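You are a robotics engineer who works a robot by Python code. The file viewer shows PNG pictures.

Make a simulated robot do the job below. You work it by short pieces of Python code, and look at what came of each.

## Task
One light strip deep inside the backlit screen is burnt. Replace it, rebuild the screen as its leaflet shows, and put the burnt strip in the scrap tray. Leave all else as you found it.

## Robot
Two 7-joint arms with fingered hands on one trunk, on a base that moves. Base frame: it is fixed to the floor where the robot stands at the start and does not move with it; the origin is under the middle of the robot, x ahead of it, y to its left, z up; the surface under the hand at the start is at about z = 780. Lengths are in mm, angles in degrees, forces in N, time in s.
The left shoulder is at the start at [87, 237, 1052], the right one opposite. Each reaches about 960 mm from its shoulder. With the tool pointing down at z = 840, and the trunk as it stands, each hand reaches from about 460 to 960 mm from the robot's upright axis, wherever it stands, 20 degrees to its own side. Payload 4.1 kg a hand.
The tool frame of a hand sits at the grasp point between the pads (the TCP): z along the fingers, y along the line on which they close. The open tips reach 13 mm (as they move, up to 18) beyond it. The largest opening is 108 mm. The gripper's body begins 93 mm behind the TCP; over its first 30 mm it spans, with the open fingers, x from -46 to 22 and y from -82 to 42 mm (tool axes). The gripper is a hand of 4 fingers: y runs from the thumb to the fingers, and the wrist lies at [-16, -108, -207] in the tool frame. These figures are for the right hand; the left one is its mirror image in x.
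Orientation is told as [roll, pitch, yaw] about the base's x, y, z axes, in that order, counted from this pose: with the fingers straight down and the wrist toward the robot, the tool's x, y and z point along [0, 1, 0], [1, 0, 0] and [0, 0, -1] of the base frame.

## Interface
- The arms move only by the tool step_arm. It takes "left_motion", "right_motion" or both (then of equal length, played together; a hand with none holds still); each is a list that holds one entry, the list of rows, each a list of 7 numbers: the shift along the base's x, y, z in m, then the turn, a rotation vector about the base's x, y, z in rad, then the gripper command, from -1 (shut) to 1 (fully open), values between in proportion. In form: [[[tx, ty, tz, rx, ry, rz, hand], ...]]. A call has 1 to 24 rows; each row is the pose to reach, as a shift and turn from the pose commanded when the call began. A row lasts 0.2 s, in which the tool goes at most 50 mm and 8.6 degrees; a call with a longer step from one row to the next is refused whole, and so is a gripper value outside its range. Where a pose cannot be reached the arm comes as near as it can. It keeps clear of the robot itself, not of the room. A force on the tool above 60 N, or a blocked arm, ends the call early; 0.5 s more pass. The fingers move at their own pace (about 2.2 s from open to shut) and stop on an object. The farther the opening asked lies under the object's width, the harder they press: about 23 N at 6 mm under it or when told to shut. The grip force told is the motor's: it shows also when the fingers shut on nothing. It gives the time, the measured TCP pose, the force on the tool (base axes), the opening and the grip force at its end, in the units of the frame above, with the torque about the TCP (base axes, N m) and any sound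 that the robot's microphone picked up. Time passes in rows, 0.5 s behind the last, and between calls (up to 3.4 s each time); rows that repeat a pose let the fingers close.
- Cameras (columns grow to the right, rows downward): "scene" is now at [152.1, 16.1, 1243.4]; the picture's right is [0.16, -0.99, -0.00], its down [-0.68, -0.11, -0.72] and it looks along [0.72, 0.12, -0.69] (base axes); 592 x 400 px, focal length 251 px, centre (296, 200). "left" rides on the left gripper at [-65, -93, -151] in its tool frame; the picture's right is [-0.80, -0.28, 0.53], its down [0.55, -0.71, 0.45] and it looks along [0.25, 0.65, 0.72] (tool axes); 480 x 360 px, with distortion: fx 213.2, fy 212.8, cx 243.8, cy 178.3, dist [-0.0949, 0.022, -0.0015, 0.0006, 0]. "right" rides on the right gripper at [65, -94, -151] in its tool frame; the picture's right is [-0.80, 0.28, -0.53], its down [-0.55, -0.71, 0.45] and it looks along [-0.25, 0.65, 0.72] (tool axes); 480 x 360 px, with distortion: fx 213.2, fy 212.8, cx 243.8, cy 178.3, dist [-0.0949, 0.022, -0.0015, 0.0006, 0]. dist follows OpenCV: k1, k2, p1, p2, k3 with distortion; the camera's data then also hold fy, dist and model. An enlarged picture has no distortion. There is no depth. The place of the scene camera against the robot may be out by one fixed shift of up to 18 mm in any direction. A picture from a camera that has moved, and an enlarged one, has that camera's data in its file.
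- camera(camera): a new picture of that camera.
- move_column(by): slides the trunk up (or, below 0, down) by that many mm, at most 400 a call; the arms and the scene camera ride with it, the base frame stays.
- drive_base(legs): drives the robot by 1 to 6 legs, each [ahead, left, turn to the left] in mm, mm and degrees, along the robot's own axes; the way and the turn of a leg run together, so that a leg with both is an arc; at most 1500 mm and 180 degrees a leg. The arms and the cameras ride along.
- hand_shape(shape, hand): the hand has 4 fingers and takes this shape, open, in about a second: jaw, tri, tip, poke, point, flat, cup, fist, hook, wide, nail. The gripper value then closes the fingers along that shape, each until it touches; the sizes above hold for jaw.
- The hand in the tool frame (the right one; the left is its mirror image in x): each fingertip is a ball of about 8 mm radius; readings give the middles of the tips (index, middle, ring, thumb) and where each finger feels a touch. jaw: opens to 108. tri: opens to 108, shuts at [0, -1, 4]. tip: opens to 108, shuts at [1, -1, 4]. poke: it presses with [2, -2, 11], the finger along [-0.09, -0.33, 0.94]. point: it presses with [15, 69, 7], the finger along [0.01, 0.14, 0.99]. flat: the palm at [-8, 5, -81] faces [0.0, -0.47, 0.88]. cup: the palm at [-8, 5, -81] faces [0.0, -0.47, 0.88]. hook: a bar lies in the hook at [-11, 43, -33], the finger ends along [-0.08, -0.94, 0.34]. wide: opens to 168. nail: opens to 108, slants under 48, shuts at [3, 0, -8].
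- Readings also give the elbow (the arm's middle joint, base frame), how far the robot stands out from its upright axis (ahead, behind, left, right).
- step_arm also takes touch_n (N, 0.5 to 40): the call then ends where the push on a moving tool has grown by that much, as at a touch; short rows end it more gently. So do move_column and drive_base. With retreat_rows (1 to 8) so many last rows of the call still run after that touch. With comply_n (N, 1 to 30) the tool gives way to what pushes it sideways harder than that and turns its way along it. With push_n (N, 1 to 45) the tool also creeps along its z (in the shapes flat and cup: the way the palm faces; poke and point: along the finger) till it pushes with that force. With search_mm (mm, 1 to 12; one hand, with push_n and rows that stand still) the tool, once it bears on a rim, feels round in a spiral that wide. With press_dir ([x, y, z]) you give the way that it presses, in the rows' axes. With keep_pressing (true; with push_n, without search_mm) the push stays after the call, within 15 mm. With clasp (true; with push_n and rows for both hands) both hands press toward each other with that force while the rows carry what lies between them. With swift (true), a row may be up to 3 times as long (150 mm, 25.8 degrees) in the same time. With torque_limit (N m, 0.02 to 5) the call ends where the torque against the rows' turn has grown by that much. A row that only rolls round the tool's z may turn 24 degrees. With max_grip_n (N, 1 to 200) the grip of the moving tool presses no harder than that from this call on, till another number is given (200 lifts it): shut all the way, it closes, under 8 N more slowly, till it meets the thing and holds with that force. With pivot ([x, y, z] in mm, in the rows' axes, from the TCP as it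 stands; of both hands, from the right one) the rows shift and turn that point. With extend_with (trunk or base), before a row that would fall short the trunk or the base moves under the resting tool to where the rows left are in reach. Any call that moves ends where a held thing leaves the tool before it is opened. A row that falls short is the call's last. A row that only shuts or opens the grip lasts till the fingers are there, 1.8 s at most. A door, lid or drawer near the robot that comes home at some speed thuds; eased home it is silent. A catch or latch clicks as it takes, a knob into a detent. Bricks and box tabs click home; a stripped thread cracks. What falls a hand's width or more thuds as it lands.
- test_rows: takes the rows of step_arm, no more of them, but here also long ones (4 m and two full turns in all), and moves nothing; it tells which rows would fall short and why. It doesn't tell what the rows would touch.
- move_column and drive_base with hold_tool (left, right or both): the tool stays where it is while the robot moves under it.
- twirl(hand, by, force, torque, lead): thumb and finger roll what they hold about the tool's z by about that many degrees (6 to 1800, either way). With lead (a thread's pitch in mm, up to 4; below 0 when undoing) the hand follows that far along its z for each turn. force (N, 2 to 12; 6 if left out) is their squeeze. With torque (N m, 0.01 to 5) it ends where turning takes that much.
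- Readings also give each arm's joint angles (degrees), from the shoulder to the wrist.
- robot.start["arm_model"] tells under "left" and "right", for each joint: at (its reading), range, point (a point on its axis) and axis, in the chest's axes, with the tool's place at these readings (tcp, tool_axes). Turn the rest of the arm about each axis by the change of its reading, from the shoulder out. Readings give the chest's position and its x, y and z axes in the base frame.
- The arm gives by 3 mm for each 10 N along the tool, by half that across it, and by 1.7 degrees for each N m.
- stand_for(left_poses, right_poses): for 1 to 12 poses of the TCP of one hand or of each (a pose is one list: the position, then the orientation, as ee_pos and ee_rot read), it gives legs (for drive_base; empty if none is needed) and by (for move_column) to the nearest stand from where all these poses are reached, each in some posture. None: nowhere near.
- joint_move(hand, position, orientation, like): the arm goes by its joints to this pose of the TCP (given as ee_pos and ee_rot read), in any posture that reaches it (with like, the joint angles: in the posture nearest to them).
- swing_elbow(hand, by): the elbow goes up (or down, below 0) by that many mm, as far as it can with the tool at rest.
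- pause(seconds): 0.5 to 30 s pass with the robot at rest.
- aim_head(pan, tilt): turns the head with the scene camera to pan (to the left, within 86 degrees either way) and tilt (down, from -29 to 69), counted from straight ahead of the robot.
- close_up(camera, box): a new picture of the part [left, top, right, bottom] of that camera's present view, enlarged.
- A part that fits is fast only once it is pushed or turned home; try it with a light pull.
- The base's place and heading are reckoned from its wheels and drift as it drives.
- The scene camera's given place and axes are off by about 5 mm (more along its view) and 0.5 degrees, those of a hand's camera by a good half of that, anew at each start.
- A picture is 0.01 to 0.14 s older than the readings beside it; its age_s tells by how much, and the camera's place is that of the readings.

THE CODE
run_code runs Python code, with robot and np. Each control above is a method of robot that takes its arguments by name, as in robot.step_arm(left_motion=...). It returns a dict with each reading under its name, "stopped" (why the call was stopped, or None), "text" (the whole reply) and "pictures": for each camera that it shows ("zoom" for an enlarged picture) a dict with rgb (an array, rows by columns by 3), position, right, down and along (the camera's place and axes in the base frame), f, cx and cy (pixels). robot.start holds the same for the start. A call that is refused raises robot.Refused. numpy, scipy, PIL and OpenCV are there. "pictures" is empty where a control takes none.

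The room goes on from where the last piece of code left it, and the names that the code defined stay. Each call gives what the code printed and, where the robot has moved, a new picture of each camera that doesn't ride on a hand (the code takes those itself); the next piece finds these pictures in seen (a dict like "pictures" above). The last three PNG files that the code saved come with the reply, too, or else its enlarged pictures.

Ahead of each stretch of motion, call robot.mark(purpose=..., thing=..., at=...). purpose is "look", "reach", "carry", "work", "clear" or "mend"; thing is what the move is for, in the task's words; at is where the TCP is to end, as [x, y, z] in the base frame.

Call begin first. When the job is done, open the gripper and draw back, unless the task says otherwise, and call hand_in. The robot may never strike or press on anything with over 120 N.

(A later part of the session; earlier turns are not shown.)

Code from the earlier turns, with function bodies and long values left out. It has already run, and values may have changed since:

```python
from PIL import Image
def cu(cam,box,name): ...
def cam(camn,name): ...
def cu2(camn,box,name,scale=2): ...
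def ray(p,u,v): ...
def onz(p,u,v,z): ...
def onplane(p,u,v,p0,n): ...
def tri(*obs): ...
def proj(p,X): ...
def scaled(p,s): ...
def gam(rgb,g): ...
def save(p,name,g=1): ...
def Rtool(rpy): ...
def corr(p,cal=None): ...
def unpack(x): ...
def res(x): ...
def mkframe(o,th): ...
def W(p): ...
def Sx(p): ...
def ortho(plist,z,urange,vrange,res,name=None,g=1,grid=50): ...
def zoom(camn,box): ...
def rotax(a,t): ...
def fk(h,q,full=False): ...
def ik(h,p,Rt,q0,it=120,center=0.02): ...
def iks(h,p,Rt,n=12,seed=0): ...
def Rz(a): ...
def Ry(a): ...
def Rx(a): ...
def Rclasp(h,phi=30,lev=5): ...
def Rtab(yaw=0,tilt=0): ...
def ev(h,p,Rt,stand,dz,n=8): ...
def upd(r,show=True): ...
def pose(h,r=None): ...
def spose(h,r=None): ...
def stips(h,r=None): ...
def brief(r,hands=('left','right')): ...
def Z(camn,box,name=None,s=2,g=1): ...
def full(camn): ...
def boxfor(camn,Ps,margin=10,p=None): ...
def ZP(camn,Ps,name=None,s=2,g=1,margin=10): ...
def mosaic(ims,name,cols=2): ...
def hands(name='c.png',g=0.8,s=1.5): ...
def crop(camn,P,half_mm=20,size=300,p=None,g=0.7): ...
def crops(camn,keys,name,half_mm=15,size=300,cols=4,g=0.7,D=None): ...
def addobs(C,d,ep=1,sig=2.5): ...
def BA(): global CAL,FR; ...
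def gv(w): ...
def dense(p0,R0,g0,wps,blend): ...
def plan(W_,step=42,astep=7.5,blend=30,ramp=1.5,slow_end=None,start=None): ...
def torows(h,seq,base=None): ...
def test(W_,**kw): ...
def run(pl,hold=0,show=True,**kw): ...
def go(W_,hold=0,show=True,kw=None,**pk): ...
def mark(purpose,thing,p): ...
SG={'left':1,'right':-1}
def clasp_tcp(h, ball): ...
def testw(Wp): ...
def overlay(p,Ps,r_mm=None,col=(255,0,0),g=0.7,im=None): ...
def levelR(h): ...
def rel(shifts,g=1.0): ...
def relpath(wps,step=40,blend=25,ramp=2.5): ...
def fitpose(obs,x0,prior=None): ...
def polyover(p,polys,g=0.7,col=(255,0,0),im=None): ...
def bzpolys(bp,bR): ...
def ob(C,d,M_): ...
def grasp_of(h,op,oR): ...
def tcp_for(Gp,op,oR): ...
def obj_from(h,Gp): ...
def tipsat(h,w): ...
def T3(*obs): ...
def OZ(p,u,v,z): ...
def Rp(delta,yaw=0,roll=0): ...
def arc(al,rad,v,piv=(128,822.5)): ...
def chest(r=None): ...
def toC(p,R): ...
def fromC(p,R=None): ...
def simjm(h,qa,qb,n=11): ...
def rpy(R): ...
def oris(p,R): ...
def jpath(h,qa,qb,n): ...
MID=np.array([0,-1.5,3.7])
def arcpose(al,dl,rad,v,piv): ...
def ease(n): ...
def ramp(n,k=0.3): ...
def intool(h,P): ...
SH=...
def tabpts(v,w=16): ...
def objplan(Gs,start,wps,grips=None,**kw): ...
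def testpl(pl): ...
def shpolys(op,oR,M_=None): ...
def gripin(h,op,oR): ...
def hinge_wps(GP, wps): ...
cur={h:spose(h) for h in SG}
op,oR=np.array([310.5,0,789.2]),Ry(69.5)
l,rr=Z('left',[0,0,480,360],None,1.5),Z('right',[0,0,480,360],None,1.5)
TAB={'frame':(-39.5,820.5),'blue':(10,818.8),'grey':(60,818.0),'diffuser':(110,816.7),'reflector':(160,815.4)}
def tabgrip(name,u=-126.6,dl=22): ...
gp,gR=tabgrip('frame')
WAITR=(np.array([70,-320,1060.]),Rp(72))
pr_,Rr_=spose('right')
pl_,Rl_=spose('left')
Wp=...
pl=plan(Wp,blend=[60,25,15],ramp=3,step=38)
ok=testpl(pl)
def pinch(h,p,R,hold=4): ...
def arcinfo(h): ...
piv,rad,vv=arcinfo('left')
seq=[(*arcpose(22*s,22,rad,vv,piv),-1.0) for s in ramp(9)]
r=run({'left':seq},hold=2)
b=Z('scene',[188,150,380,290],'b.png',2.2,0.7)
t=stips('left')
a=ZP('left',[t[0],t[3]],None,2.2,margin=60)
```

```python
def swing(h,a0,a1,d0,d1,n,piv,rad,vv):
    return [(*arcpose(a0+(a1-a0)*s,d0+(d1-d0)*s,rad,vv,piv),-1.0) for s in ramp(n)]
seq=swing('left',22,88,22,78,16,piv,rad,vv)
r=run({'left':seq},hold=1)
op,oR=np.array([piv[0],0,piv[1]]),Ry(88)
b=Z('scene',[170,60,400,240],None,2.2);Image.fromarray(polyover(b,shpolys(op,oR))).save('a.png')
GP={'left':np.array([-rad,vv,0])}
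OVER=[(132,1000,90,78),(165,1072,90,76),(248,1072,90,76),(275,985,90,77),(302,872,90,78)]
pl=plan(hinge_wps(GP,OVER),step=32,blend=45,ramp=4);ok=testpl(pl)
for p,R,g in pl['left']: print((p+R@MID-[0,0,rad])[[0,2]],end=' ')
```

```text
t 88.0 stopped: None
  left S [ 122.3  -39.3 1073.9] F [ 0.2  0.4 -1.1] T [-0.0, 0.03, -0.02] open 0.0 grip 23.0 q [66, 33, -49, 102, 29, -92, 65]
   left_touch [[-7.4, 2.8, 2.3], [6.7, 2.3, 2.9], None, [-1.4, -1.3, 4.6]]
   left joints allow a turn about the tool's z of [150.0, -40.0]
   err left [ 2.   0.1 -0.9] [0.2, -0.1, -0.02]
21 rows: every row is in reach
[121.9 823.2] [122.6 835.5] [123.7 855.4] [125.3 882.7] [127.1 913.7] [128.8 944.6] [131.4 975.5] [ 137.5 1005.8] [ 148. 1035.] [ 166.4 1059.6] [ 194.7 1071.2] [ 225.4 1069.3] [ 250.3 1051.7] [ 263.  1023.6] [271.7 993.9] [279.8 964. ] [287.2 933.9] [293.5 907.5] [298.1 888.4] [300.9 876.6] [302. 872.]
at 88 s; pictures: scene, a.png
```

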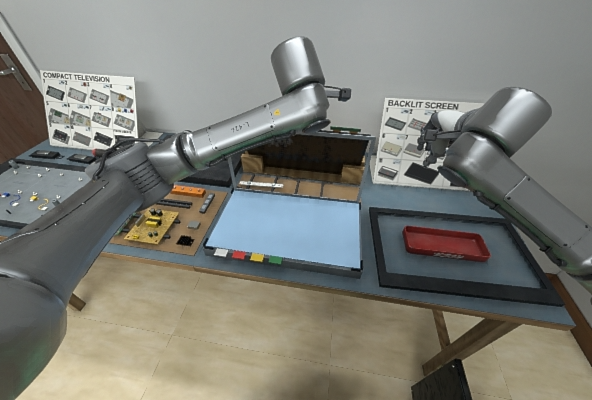

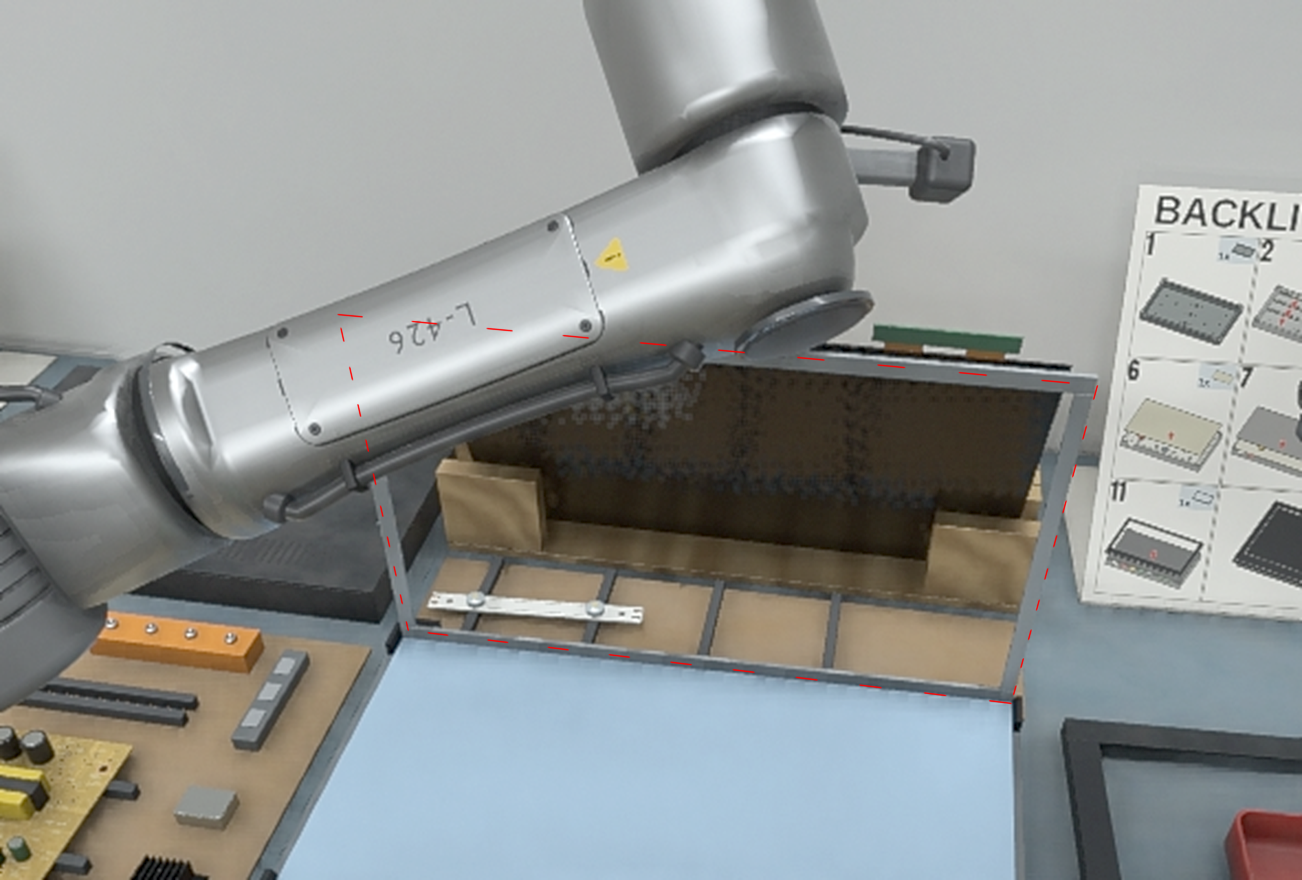

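```python
pl=plan(hinge_wps(GP,OVER[:-1]+[(296,880,90,78)]),step=32,blend=45,ramp=4)
mark("carry","middle frame of the screen",pl['left'][-1][0])
r=run(pl,hold=1)
def hang(h,al=90):
    p,R=spose(h);oR=Ry(al);return p+R@MID-oR@GP[h],oR
op,oR=hang('left')
b=Z('scene',[200,30,400,200],None,2.2);Image.fromarray(polyover(b,shpolys(op,oR))).save('a.png')
l,rr=Z('left',[0,0,480,360],None,1.5),Z('right',[0,0,480,360],None,1.5);mosaic([polyover(l,shpolys(op,oR)),polyover(rr,shpolys(op,oR))],'b.png')
```

```text
t 93.6 stopped: None
  left S [ 295.1  -39.9 1134. ] F [-0.5  0.6 -0.8] T [-0.03, -0.02, 0.01] open 0.0 grip 22.6 q [86, 20, -50, 48, 40, -67, 43]
   left_touch [[-7.0, 2.4, 4.6], [11.2, 0.4, 3.3], None, [-1.8, -0.6, 2.9]]
   left joints allow a turn about the tool's z of [40.0, -30.0]
   err left [-1.6 -0.4 -1.7] [-0.0, -0.2, -0.16]
at 94 s; pictures: scene, a.png, b.png
```

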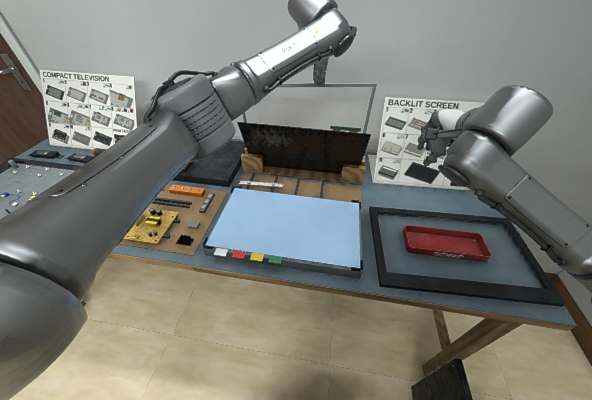

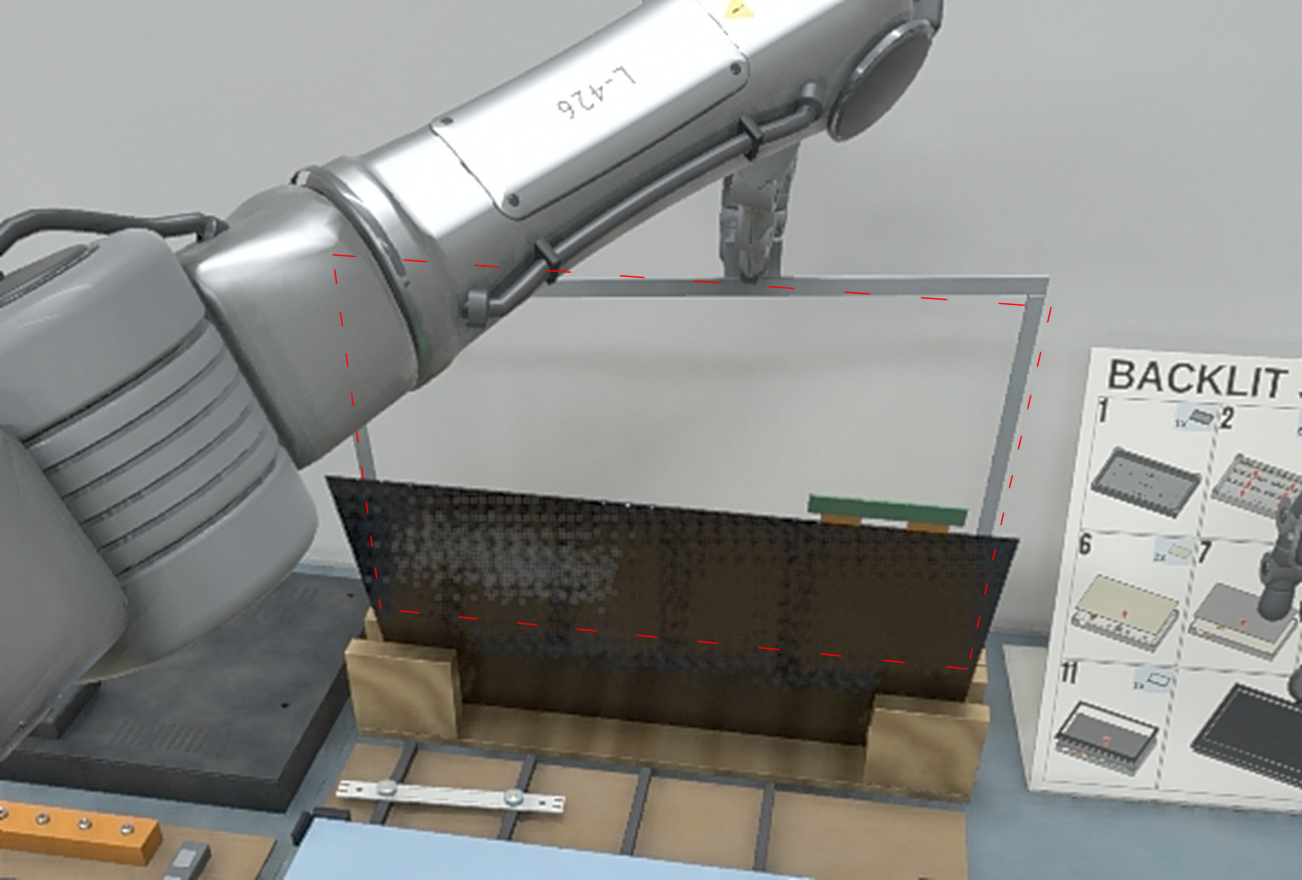

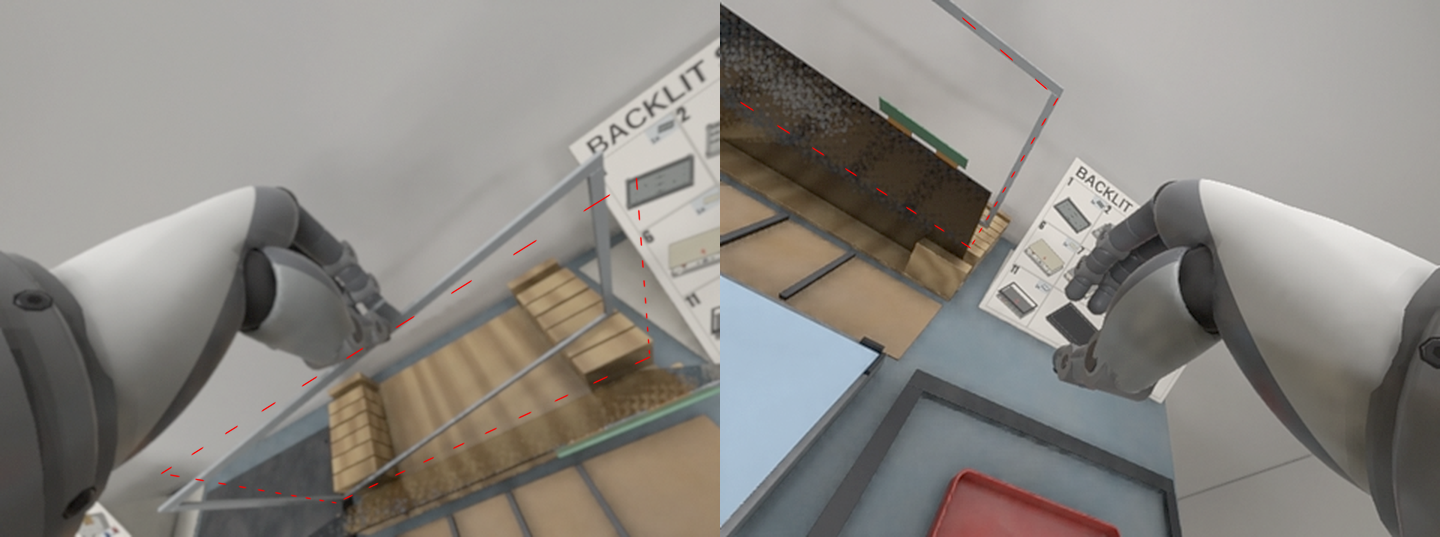

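```python
obs=[(SH['TR'],l,605,157),(SH['BR'],l,609,314),(SH['TL'],l,159,513),(SH['BL'],l,345,501),(SH['TR'],b,1048,279),(SH['TR'],rr,343,92)]
op,oR=fitpose(obs,[310,0,880,0,85,5])
for k in SH: print(k,op+oR@SH[k])
print((stips('left')-op)@oR, r['left_fingertips'])
p,R=spose('left');print(np.round(oR.T@R,2).tolist())
```

```text
fit [320.17, -6.83, 879.75, -6.62, 82.69, 3.85] res [-2.1, 0.3, 2.3, -0.2, 0.2, 1.3, -2.1, -1.6, 1.8, 1.6, 0.7, -1.5]
TL [ 265.7  204.8 1110.2]
TR [ 313.7 -207.1 1126.2]
BL [296.1 199.1 871.7]
BR [ 344.2 -212.8  887.8]
[[-251.1  -47.4    8.4]
 [-252.6  -29.3   10.4]
 [-325.6  -12.2   -4.3]
 [-250.8  -39.7   -3.7]] [[-7.0, 6.3, 3.8], [11.2, 6.2, 2.7], [28.1, -4.2, -71.1], [-0.8, -6.6, 3.1]]
[[-0.02, -0.09, 1.0], [0.99, -0.12, 0.01], [0.12, 0.99, 0.09]]
at 94 s; pictures: none, as the robot has not moved
```

```python
AL0=69.2;E_=np.array([-np.cos(np.radians(AL0)),0,np.sin(np.radians(AL0))]);N_=np.array([E_[2],0,-E_[0]]);P0_=np.array([310.8,0,789.2])
THK={'panel':1.5,'frame':3.0,'blue':0.7,'grey':0.7,'diffuser':1.6}
def slotpos(name):
    ks=list(THK);i=ks.index(name);T=sum(THK[k] for k in ks[:i]);rise=(T+THK[name]-THK['panel'])*np.tan(np.radians(AL0))
    return P0_+N_*(T+THK[name]/2)+E_*rise
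def slotwps(name,ups=((95,76,74),(45,74,72),(2.5,70,70))):
    B=slotpos(name);return [(*(B+E_*s)[[0,2]],al,dl) for s,al,dl in ups]
print(slotwps('frame'))
Wp=hinge_wps(GP,slotwps('frame'))
Wp['left']=[(p,Rz(y)@R,g) for (p,R,g),y in zip(Wp['left'],(-4,-3,-2))]
pl=plan(Wp,step=16,blend=15,ramp=3);ok=testpl(pl)
mark("carry","middle frame of the screen",pl['left'][-1][0])
r=run(pl,hold=2)
op,oR=slotpos('frame'),Ry(AL0)
b=Z('scene',[200,60,400,220],None,2.2);Image.fromarray(polyover(b,shpolys(op,oR))).save('a.png')
l,rr=Z('left',[0,0,480,360],None,1.5),Z('right',[60,30,240,220],None,1.5);mosaic([polyover(l,shpolys(op,oR)),polyover(rr,shpolys(op,oR))],'b.png')
```

```text
[(np.float64(277.064838571227), np.float64(886.4565980311236), 76, 74), (np.float64(294.82018669163386), np.float64(839.7153142113228), 74, 72), (np.float64(309.9122325939797), np.float64(799.9852229644922), 70, 70)]
14 rows: every row is in reach
t 97.3 stopped: None
  left S [ 221.3  -41.4 1044.8] F [ 0.4 -2.9  1.7] T [0.03, -0.03, 0.01] open 0.0 grip 23.3 q [67, 28, -51, 82, 22, -71, 60]
   left_mean force [0.05, -2.22, 1.54]
   left_touch [[-11.3, 1.6, 4.4], [10.4, 2.0, 3.0], None, [-0.3, -3.0, 2.7]]
   right_mean force [0.09, -0.31, -0.1]
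   left joints allow a turn about the tool's z of [100.0, -90.0]
   err left [-2.6 -2.   4.3] [-0.08, 0.3, 0.21]
at 97 s; pictures: scene, a.png, b.png
```

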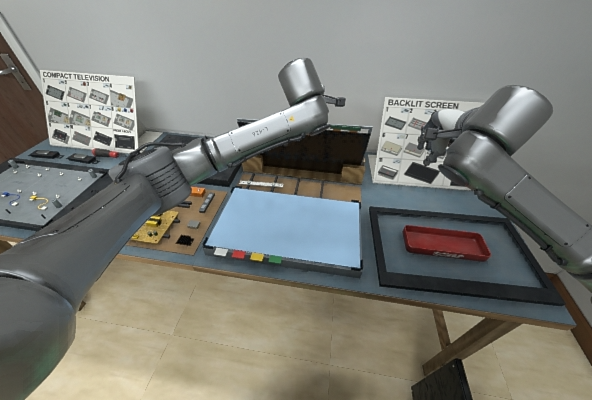

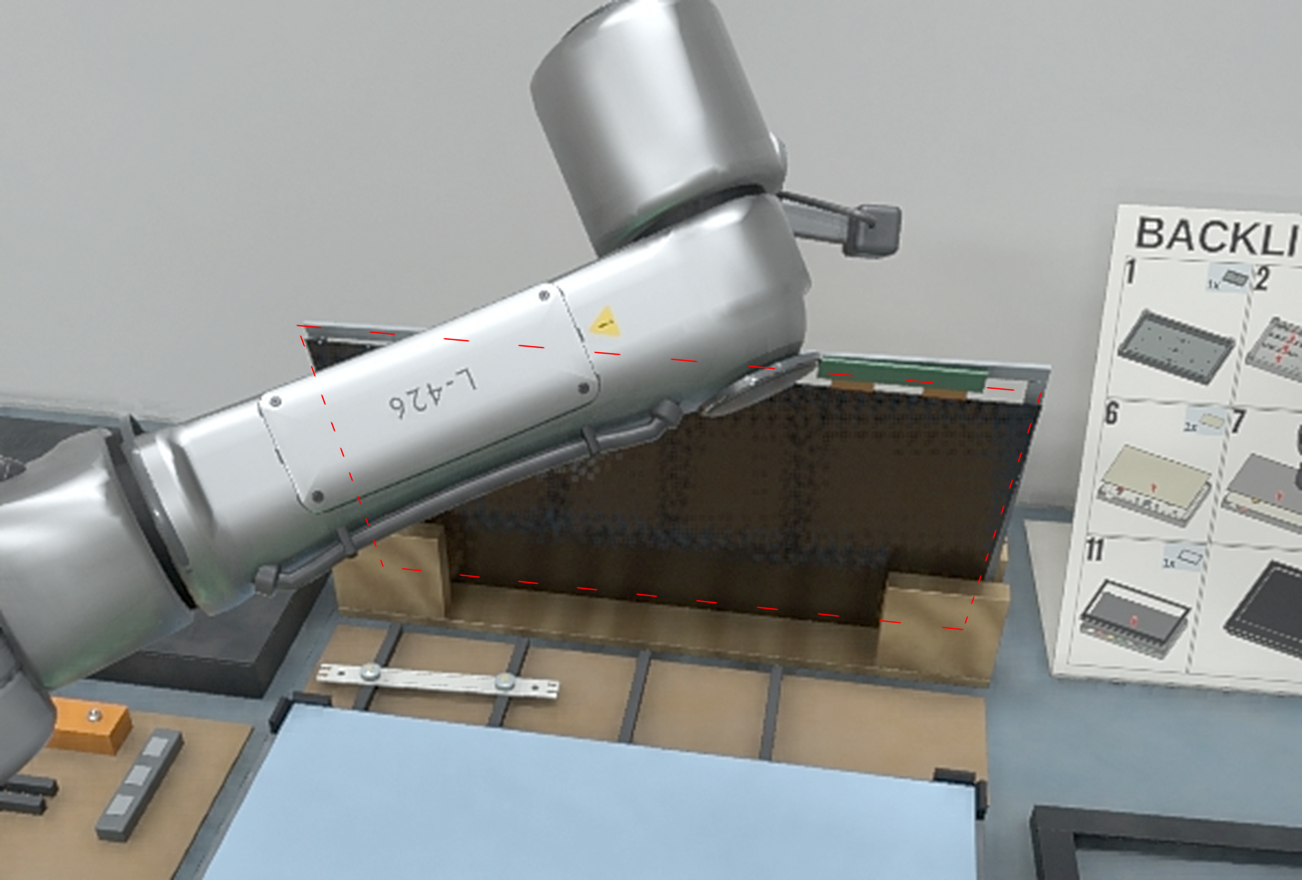

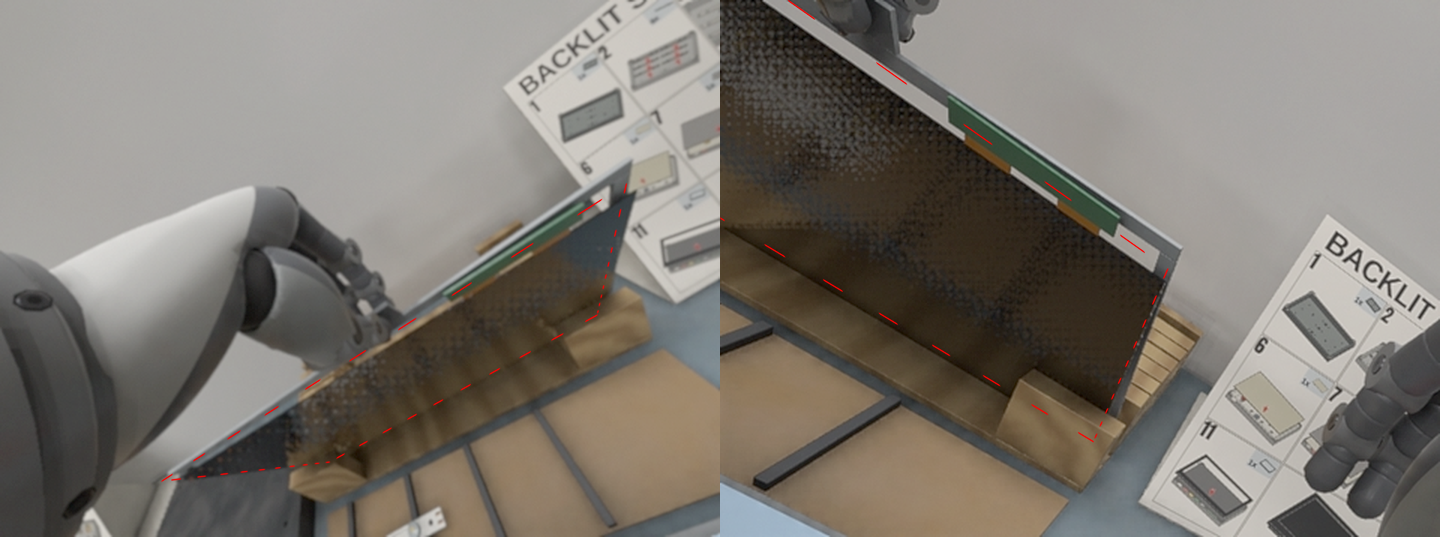

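```python
def release_rows(h,w=26,n=3):
    p,R=spose(h);return [(p,R,gv(x)) for x in np.linspace(0,w,n+1)[1:]]
def to_tab(h,name,thing,prev):
    p,R=spose(h);gp,gR=tabgrip(name)
    mark("clear",prev,p-R[:,2]*35)
    r=run({h:release_rows(h)+[(p-R[:,2]*d,R,gv(26)) for d in (6,20,32)]},show=False)
    p,R=spose(h)
    Wp={h:[(np.array([p[0]-110,(p[1]+gp[1])/2,p[2]-10]),Rp(58),gv(24)),(gp+[-38,0,60],Rp(25),gv(22)),(gp+[-34,0,0],gR,gv(20)),(gp,gR,gv(20))]}
    pl=plan(Wp,blend=[60,25,15],ramp=3,step=38);ok=testpl(pl)
    mark("reach",thing,gp)
    if ok:
        r=run(pl,hold=1);print(stips(h))
        t=stips(h);a=ZP(h,[t[0],t[3]],None,2.2,margin=60);Image.fromarray(overlay(a,t[[0,1,3]],8)).save('a.png')
    return gp,gR
gp,gR=to_tab('left','blue','blue sheet of the screen','middle frame of the screen')
op,oR=slotpos('frame'),Ry(AL0)
b=Z('scene',[225,100,385,200],None,2.2);Image.fromarray(polyover(b,shpolys(op,oR))).save('b.png')
```

```text
17 rows: every row is in reach
t 104.8 stopped: None
  left S [-127.5   11.2  823.3] F [ 0.1 -0.6 -0.2] T [-0.01, 0.0, 0.03] open 21.7 grip 0.1 q [17, 39, -78, 102, -84, -82, 116]
   left joints allow a turn about the tool's z of [280.0, -130.0]
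   err left [-0.9  1.2  2.2] [0.15, -0.0, -0.19]
[[-117.     1.   838.3]
 [-117.5   21.4  837. ]
 [-185.7   37.9  838.5]
 [-132.    12.3  804.3]]
at 105 s; pictures: scene, a.png, b.png
```

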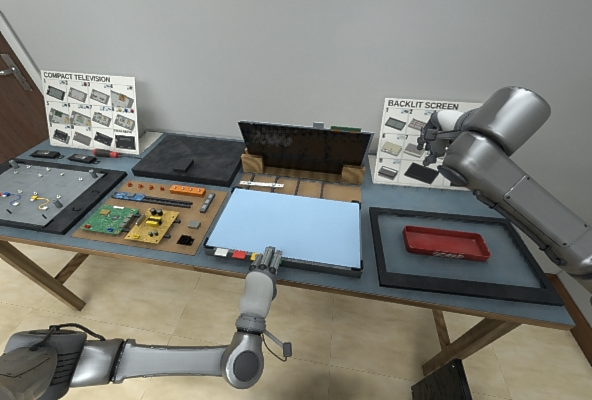

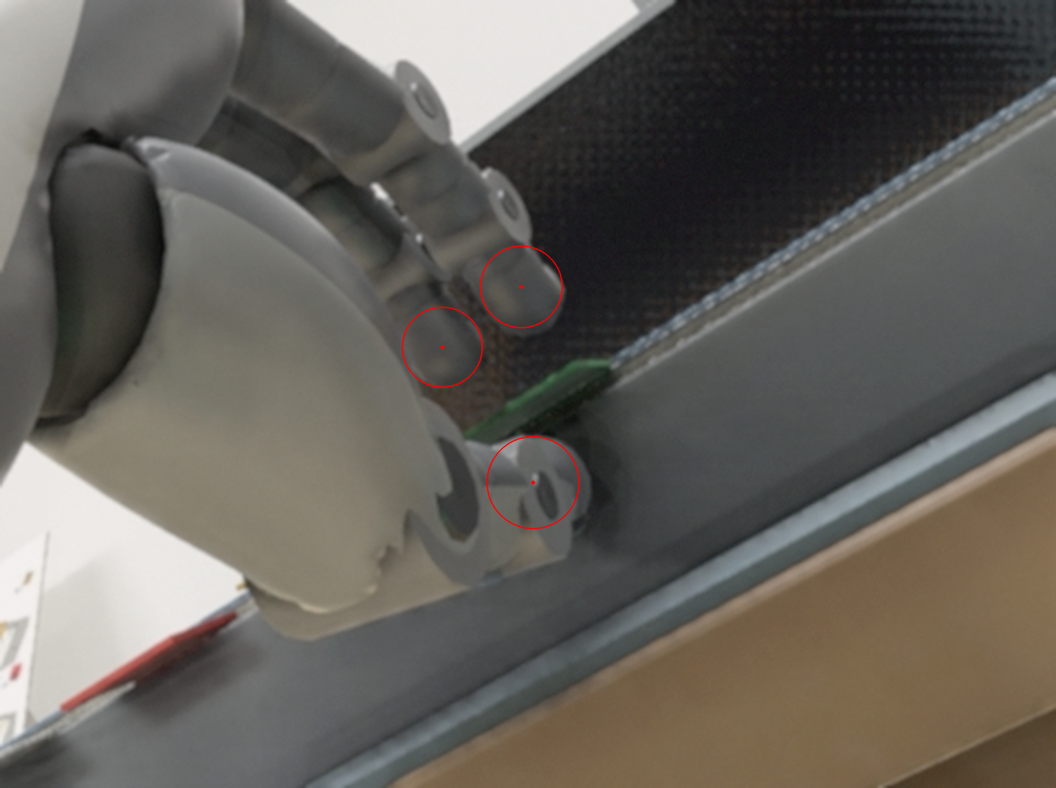

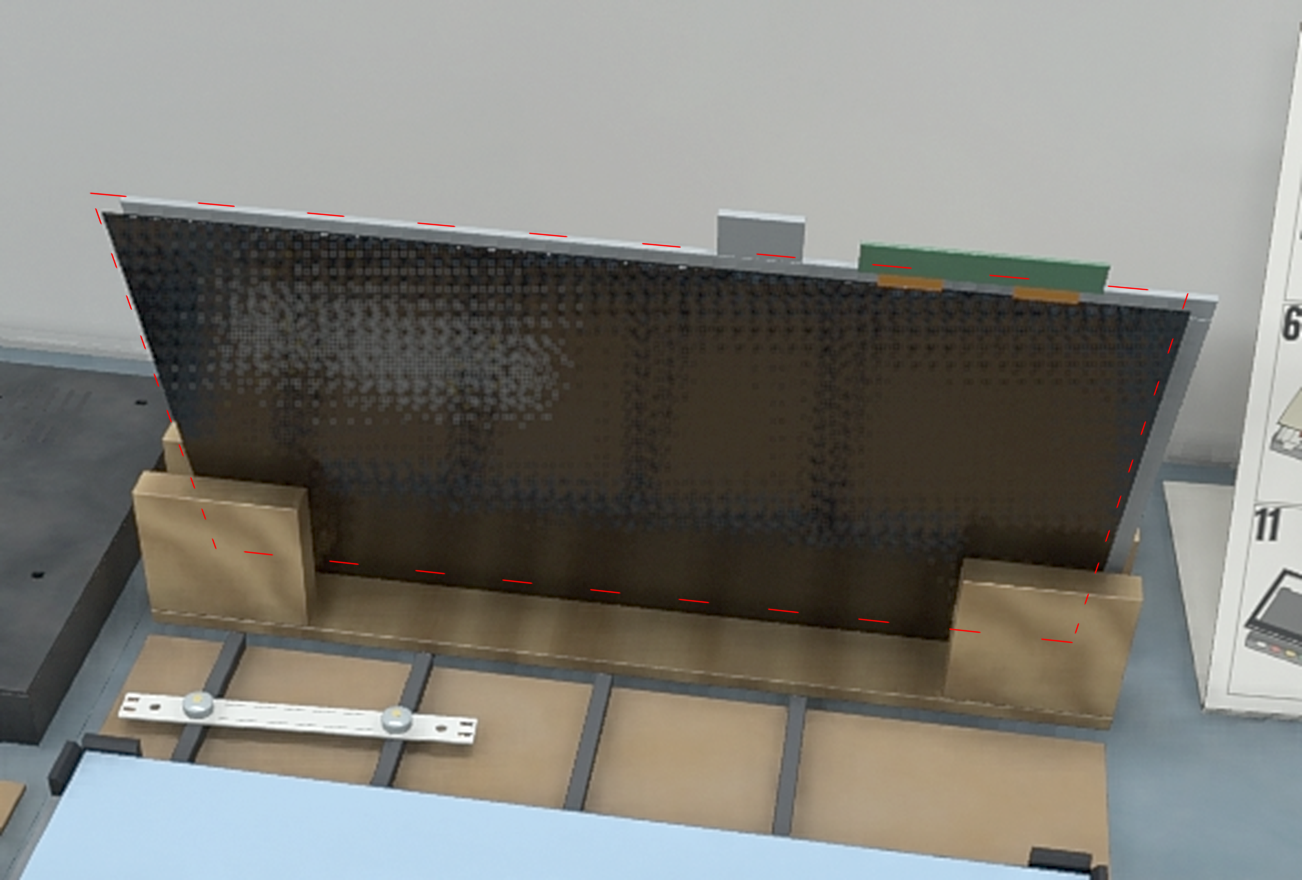

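```python
def dl_of(al): return float(np.interp(al,[0,16,28,88],[22,22,27,78]))
def swingup(h,thing,a1=88,n=23):
    piv,rad,vv=arcinfo(h);print(piv,rad,vv)
    seq=[(*arcpose(a1*s,dl_of(a1*s),rad,vv,piv),-1.0) for s in ramp(n,0.22)]
    mark("work",thing,seq[-1][0])
    r=run({h:seq},hold=1);print(r[h+'_fingertips'])
    return piv,rad,vv
r=pinch('left',gp,gR)
piv,rad,vv=swingup('left','blue sheet of the screen')
op,oR=np.array([piv[0],0,piv[1]]),Ry(88)
b=Z('scene',[170,60,400,290],None,2.4);Image.fromarray(polyover(b,shpolys(op,oR))).save('a.png')
l,rr=Z('left',[0,0,480,360],None,1.5),Z('right',[0,0,480,360],None,1.5);mosaic([polyover(l,shpolys(op,oR)),polyover(rr,shpolys(op,oR))],'b.png')
```

```text
t 106.3 stopped: None
  left S [-126.7   10.7  820.6] F [-0.6 -0.1  2.1] T [0.01, -0.04, -0.01] open 0.2 grip 22.4 q [17, 38, -78, 101, -84, -82, 116]
   left_mean force [-0.55, 0.17, 1.07]
   left_touch [[-10.2, 1.0, 6.7], [8.2, 0.6, 7.5], None, [-1.8, -6.3, 2.2]]
   right_mean force [0.06, -0.19, -0.34]
   left joints allow a turn about the tool's z of [280.0, -120.0]
   err left [-0.1  0.7 -0.5] [0.15, -0.0, -0.19]
[[-9.6, 6.6, 5.3], [9.4, 6.8, 4.3], [26.8, -7.8, -60.6], [-0.4, -8.7, 3.2]] [[-119.3    1.1  824.7]
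 [-120.1   20.1  825.3]
 [-127.    10.3  811.3]]
(128.4, np.float64(817.8232135994352)) 252.1995476954141 10.712362964649035
t 111.6 stopped: None
  left S [ 120.5   10.4 1073.9] F [-0.7 -0.3 -0.4] T [0.02, 0.04, -0.05] open 0.2 grip 23.8 q [61, 36, -42, 105, 29, -92, 59]
   left_touch [[-10.3, -0.6, 3.0], [10.8, -0.5, 2.5], None, [-0.9, -1.7, 3.0]]
   left joints allow a turn about the tool's z of [160.0, -40.0]
   err left [ 0.2 -0.3  0.1] [0.1, 0.1, 0.46]
[[-9.9, 3.7, 4.1], [10.9, 4.6, 4.3], [27.5, -3.4, -70.9], [-0.6, -6.8, 1.7]]
at 112 s; pictures: scene, a.png, b.png
```

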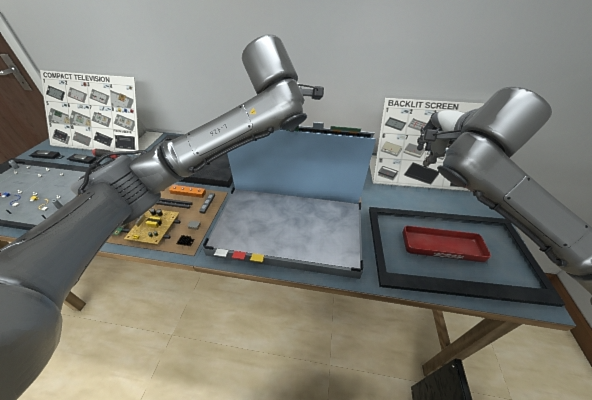

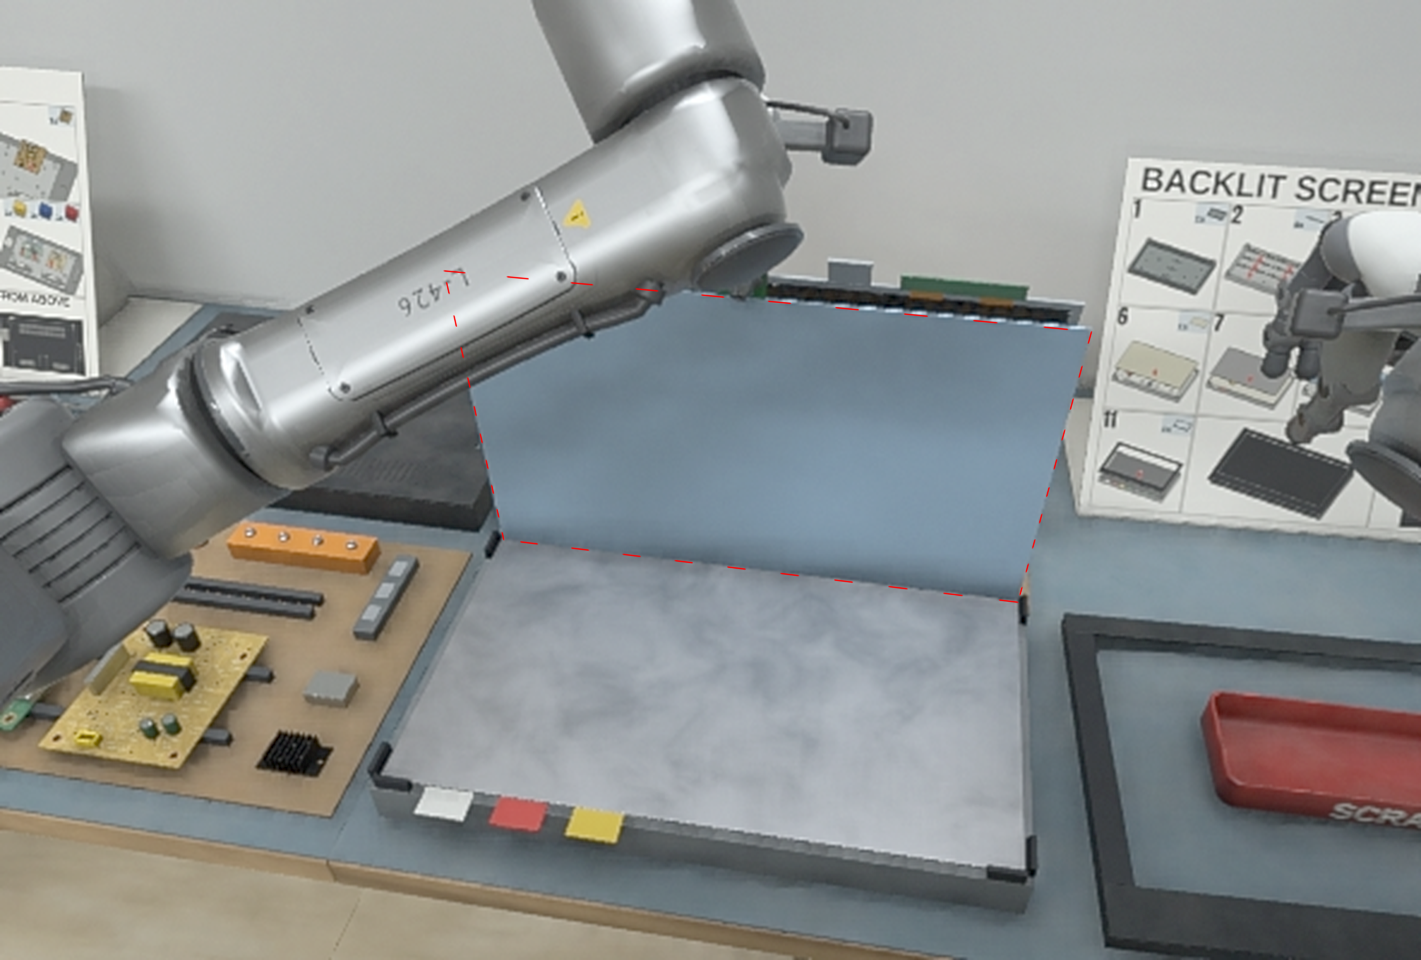

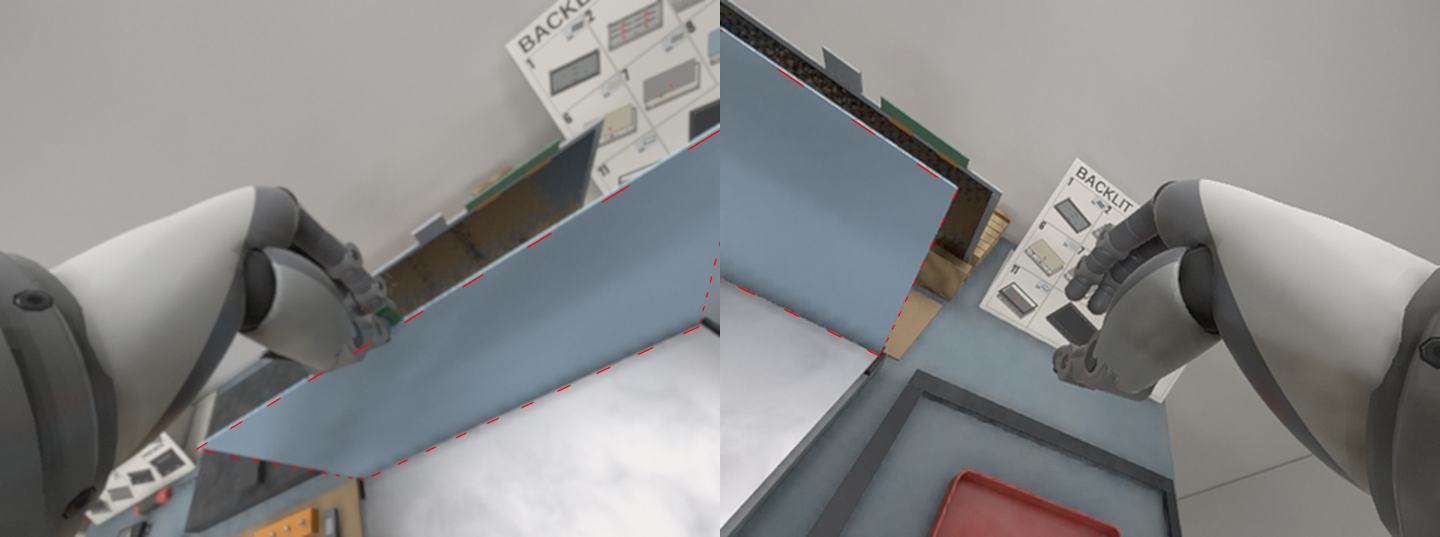

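```python
THK_rise={'panel':0,'frame':5,'blue':7,'grey':9,'diffuser':13}
def slotpos(name,v=0):
    ks=list(THK);i=ks.index(name);T=sum(THK[k] for k in ks[:i])
    return P0_+N_*(T+THK[name]/2)+E_*THK_rise[name]+[0,v,0]
def look3(op,oR,box=[200,20,400,200],M_=None):
    b=Z('scene',box,None,2.2);Image.fromarray(polyover(b,shpolys(op,oR,M_))).save('a.png')
    l,rr=Z('left',[0,0,480,360],None,1.5),Z('right',[0,0,480,360],None,1.5);mosaic([polyover(l,shpolys(op,oR,M_)),polyover(rr,shpolys(op,oR,M_))],'b.png')
    return b,l,rr
def over_stack(name,thing,dv=-8):
    wps=[(132,1000,90,78),(165,1075,90,76),(250,1075,90,76),(264,985,88,76)]+slotwps(name,((125,77,75),))
    Wp=hinge_wps(GP,wps)
    for h in Wp: Wp[h]=[(p+[0,dv*min(1,i/2),0],R,g) for i,(p,R,g) in enumerate(Wp[h])]
    pl=plan(Wp,step=32 if len(GP)==1 else 27,blend=45,ramp=4);ok=testpl(pl)
    mark("carry",thing,pl['left'][-1][0])
    if ok: r=run(pl,hold=1)
    for h in GP: GP[h]=GP[h]+[0,dv,0]
    return slotpos(name,dv)+E_*125,Ry(77)
GP={'left':np.array([-rad,vv,0])}
op,oR=over_stack('blue','blue sheet of the screen')
b,l,rr=look3(op,oR)
```

```text
20 rows: every row is in reach
t 116.3 stopped: None
  left S [ 213.5    0.8 1161.7] F [0.2 0.  0.5] T [0.03, -0.06, 0.01] open 0.2 grip 22.9 q [75, 31, -41, 82, 32, -84, 50]
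   left_touch [[-8.7, -1.6, 3.5], [8.5, -0.8, 4.2], None, [-1.3, -2.2, 1.8]]
   left joints allow a turn about the tool's z of [90.0, -80.0]
   err left [ 1.3 -1.9 -2.3] [0.39, -0.2, -0.25]
at 116 s; pictures: scene, a.png, b.png
```

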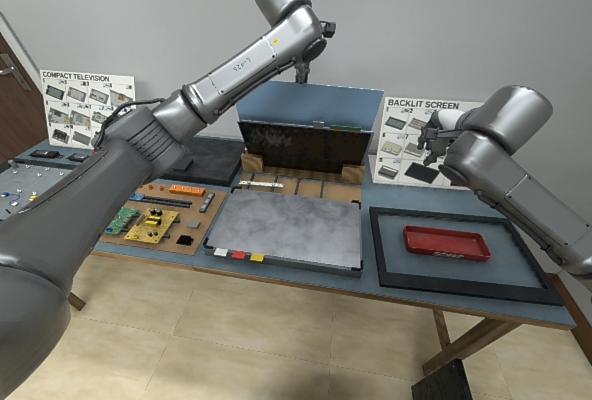

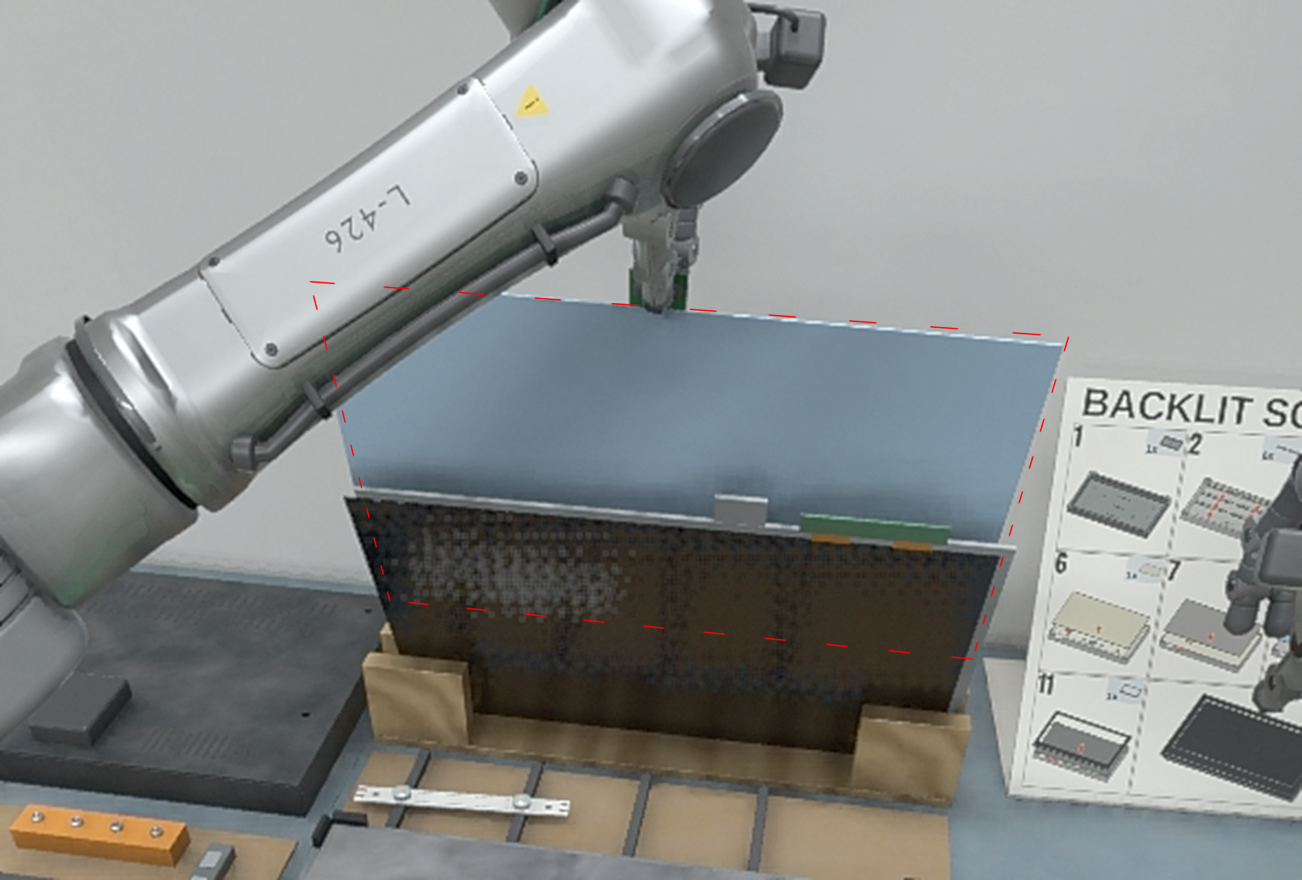

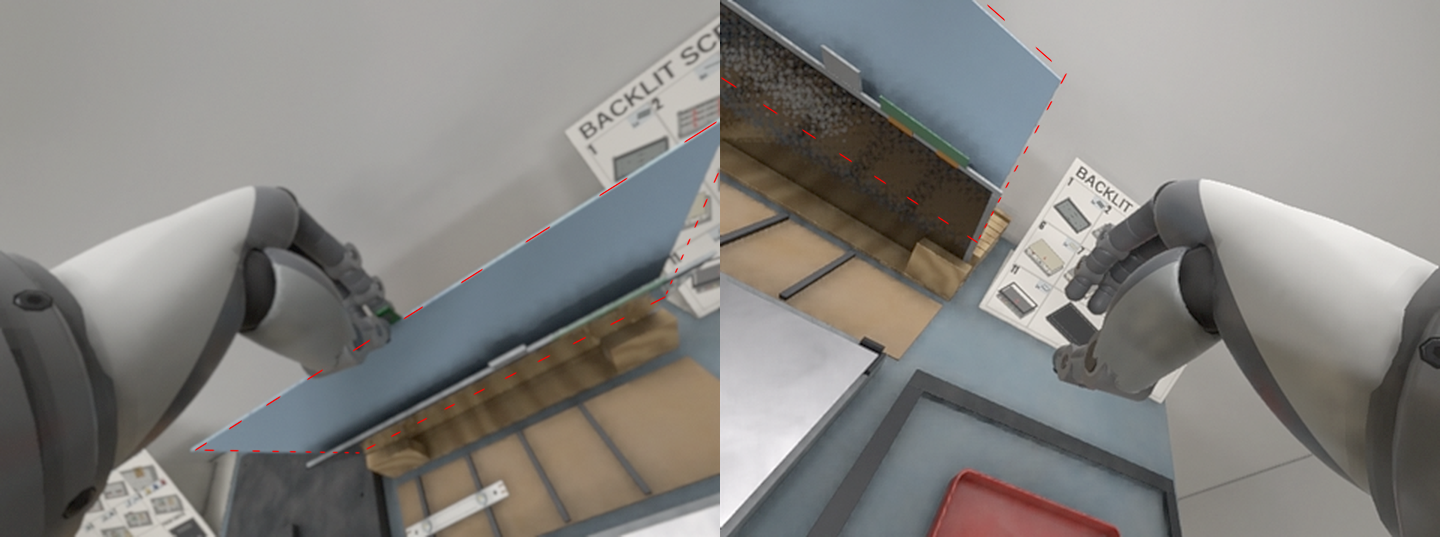

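```python
def into_slot(name,thing):
    Wp=hinge_wps(GP,slotwps(name,((70,75,73),(20,71.5,71))))
    mark("carry",thing,hinge_wps(GP,slotwps(name,((1,70,70),)))['left'][-1][0])
    r=go(Wp,step=20,blend=15,ramp=2,show=False)
    r=go(hinge_wps(GP,slotwps(name,((1,69.8,70),))),step=5,ramp=1,kw=dict(touch_n=2.0))
    return r
r=into_slot('blue','blue sheet of the screen')
b,l,rr=look3(slotpos('blue',-8),Ry(AL0),[200,60,400,220])
```

```text
t 119.8 stopped: stopped in row 4 (left hand): the force on the tool changed by as much as was asked; the commanded pose now lies on the row's line, as far along as the tool got
  left S [ 225.8    3.8 1051.6] F [-0.   0.9  0.4] T [0.03, -0.03, 0.0] open 0.2 grip 22.8 q [64, 30, -46, 83, 22, -72, 56]
   left_touch [[-10.3, -1.1, 4.2], [8.5, -0.6, 4.0], None, [-1.6, -2.4, 1.9]]
   left joints allow a turn about the tool's z of [100.0, -90.0]
   stopped in row 4 (left hand) the force on the tool changed by as much as was asked; the commanded pose now lies on the row's line, as far along as the tool got
   err left [ 0.2  1.1 12.5] [-0.28, 0.8, -0.06]
at 120 s; pictures: scene, a.png, b.png
```

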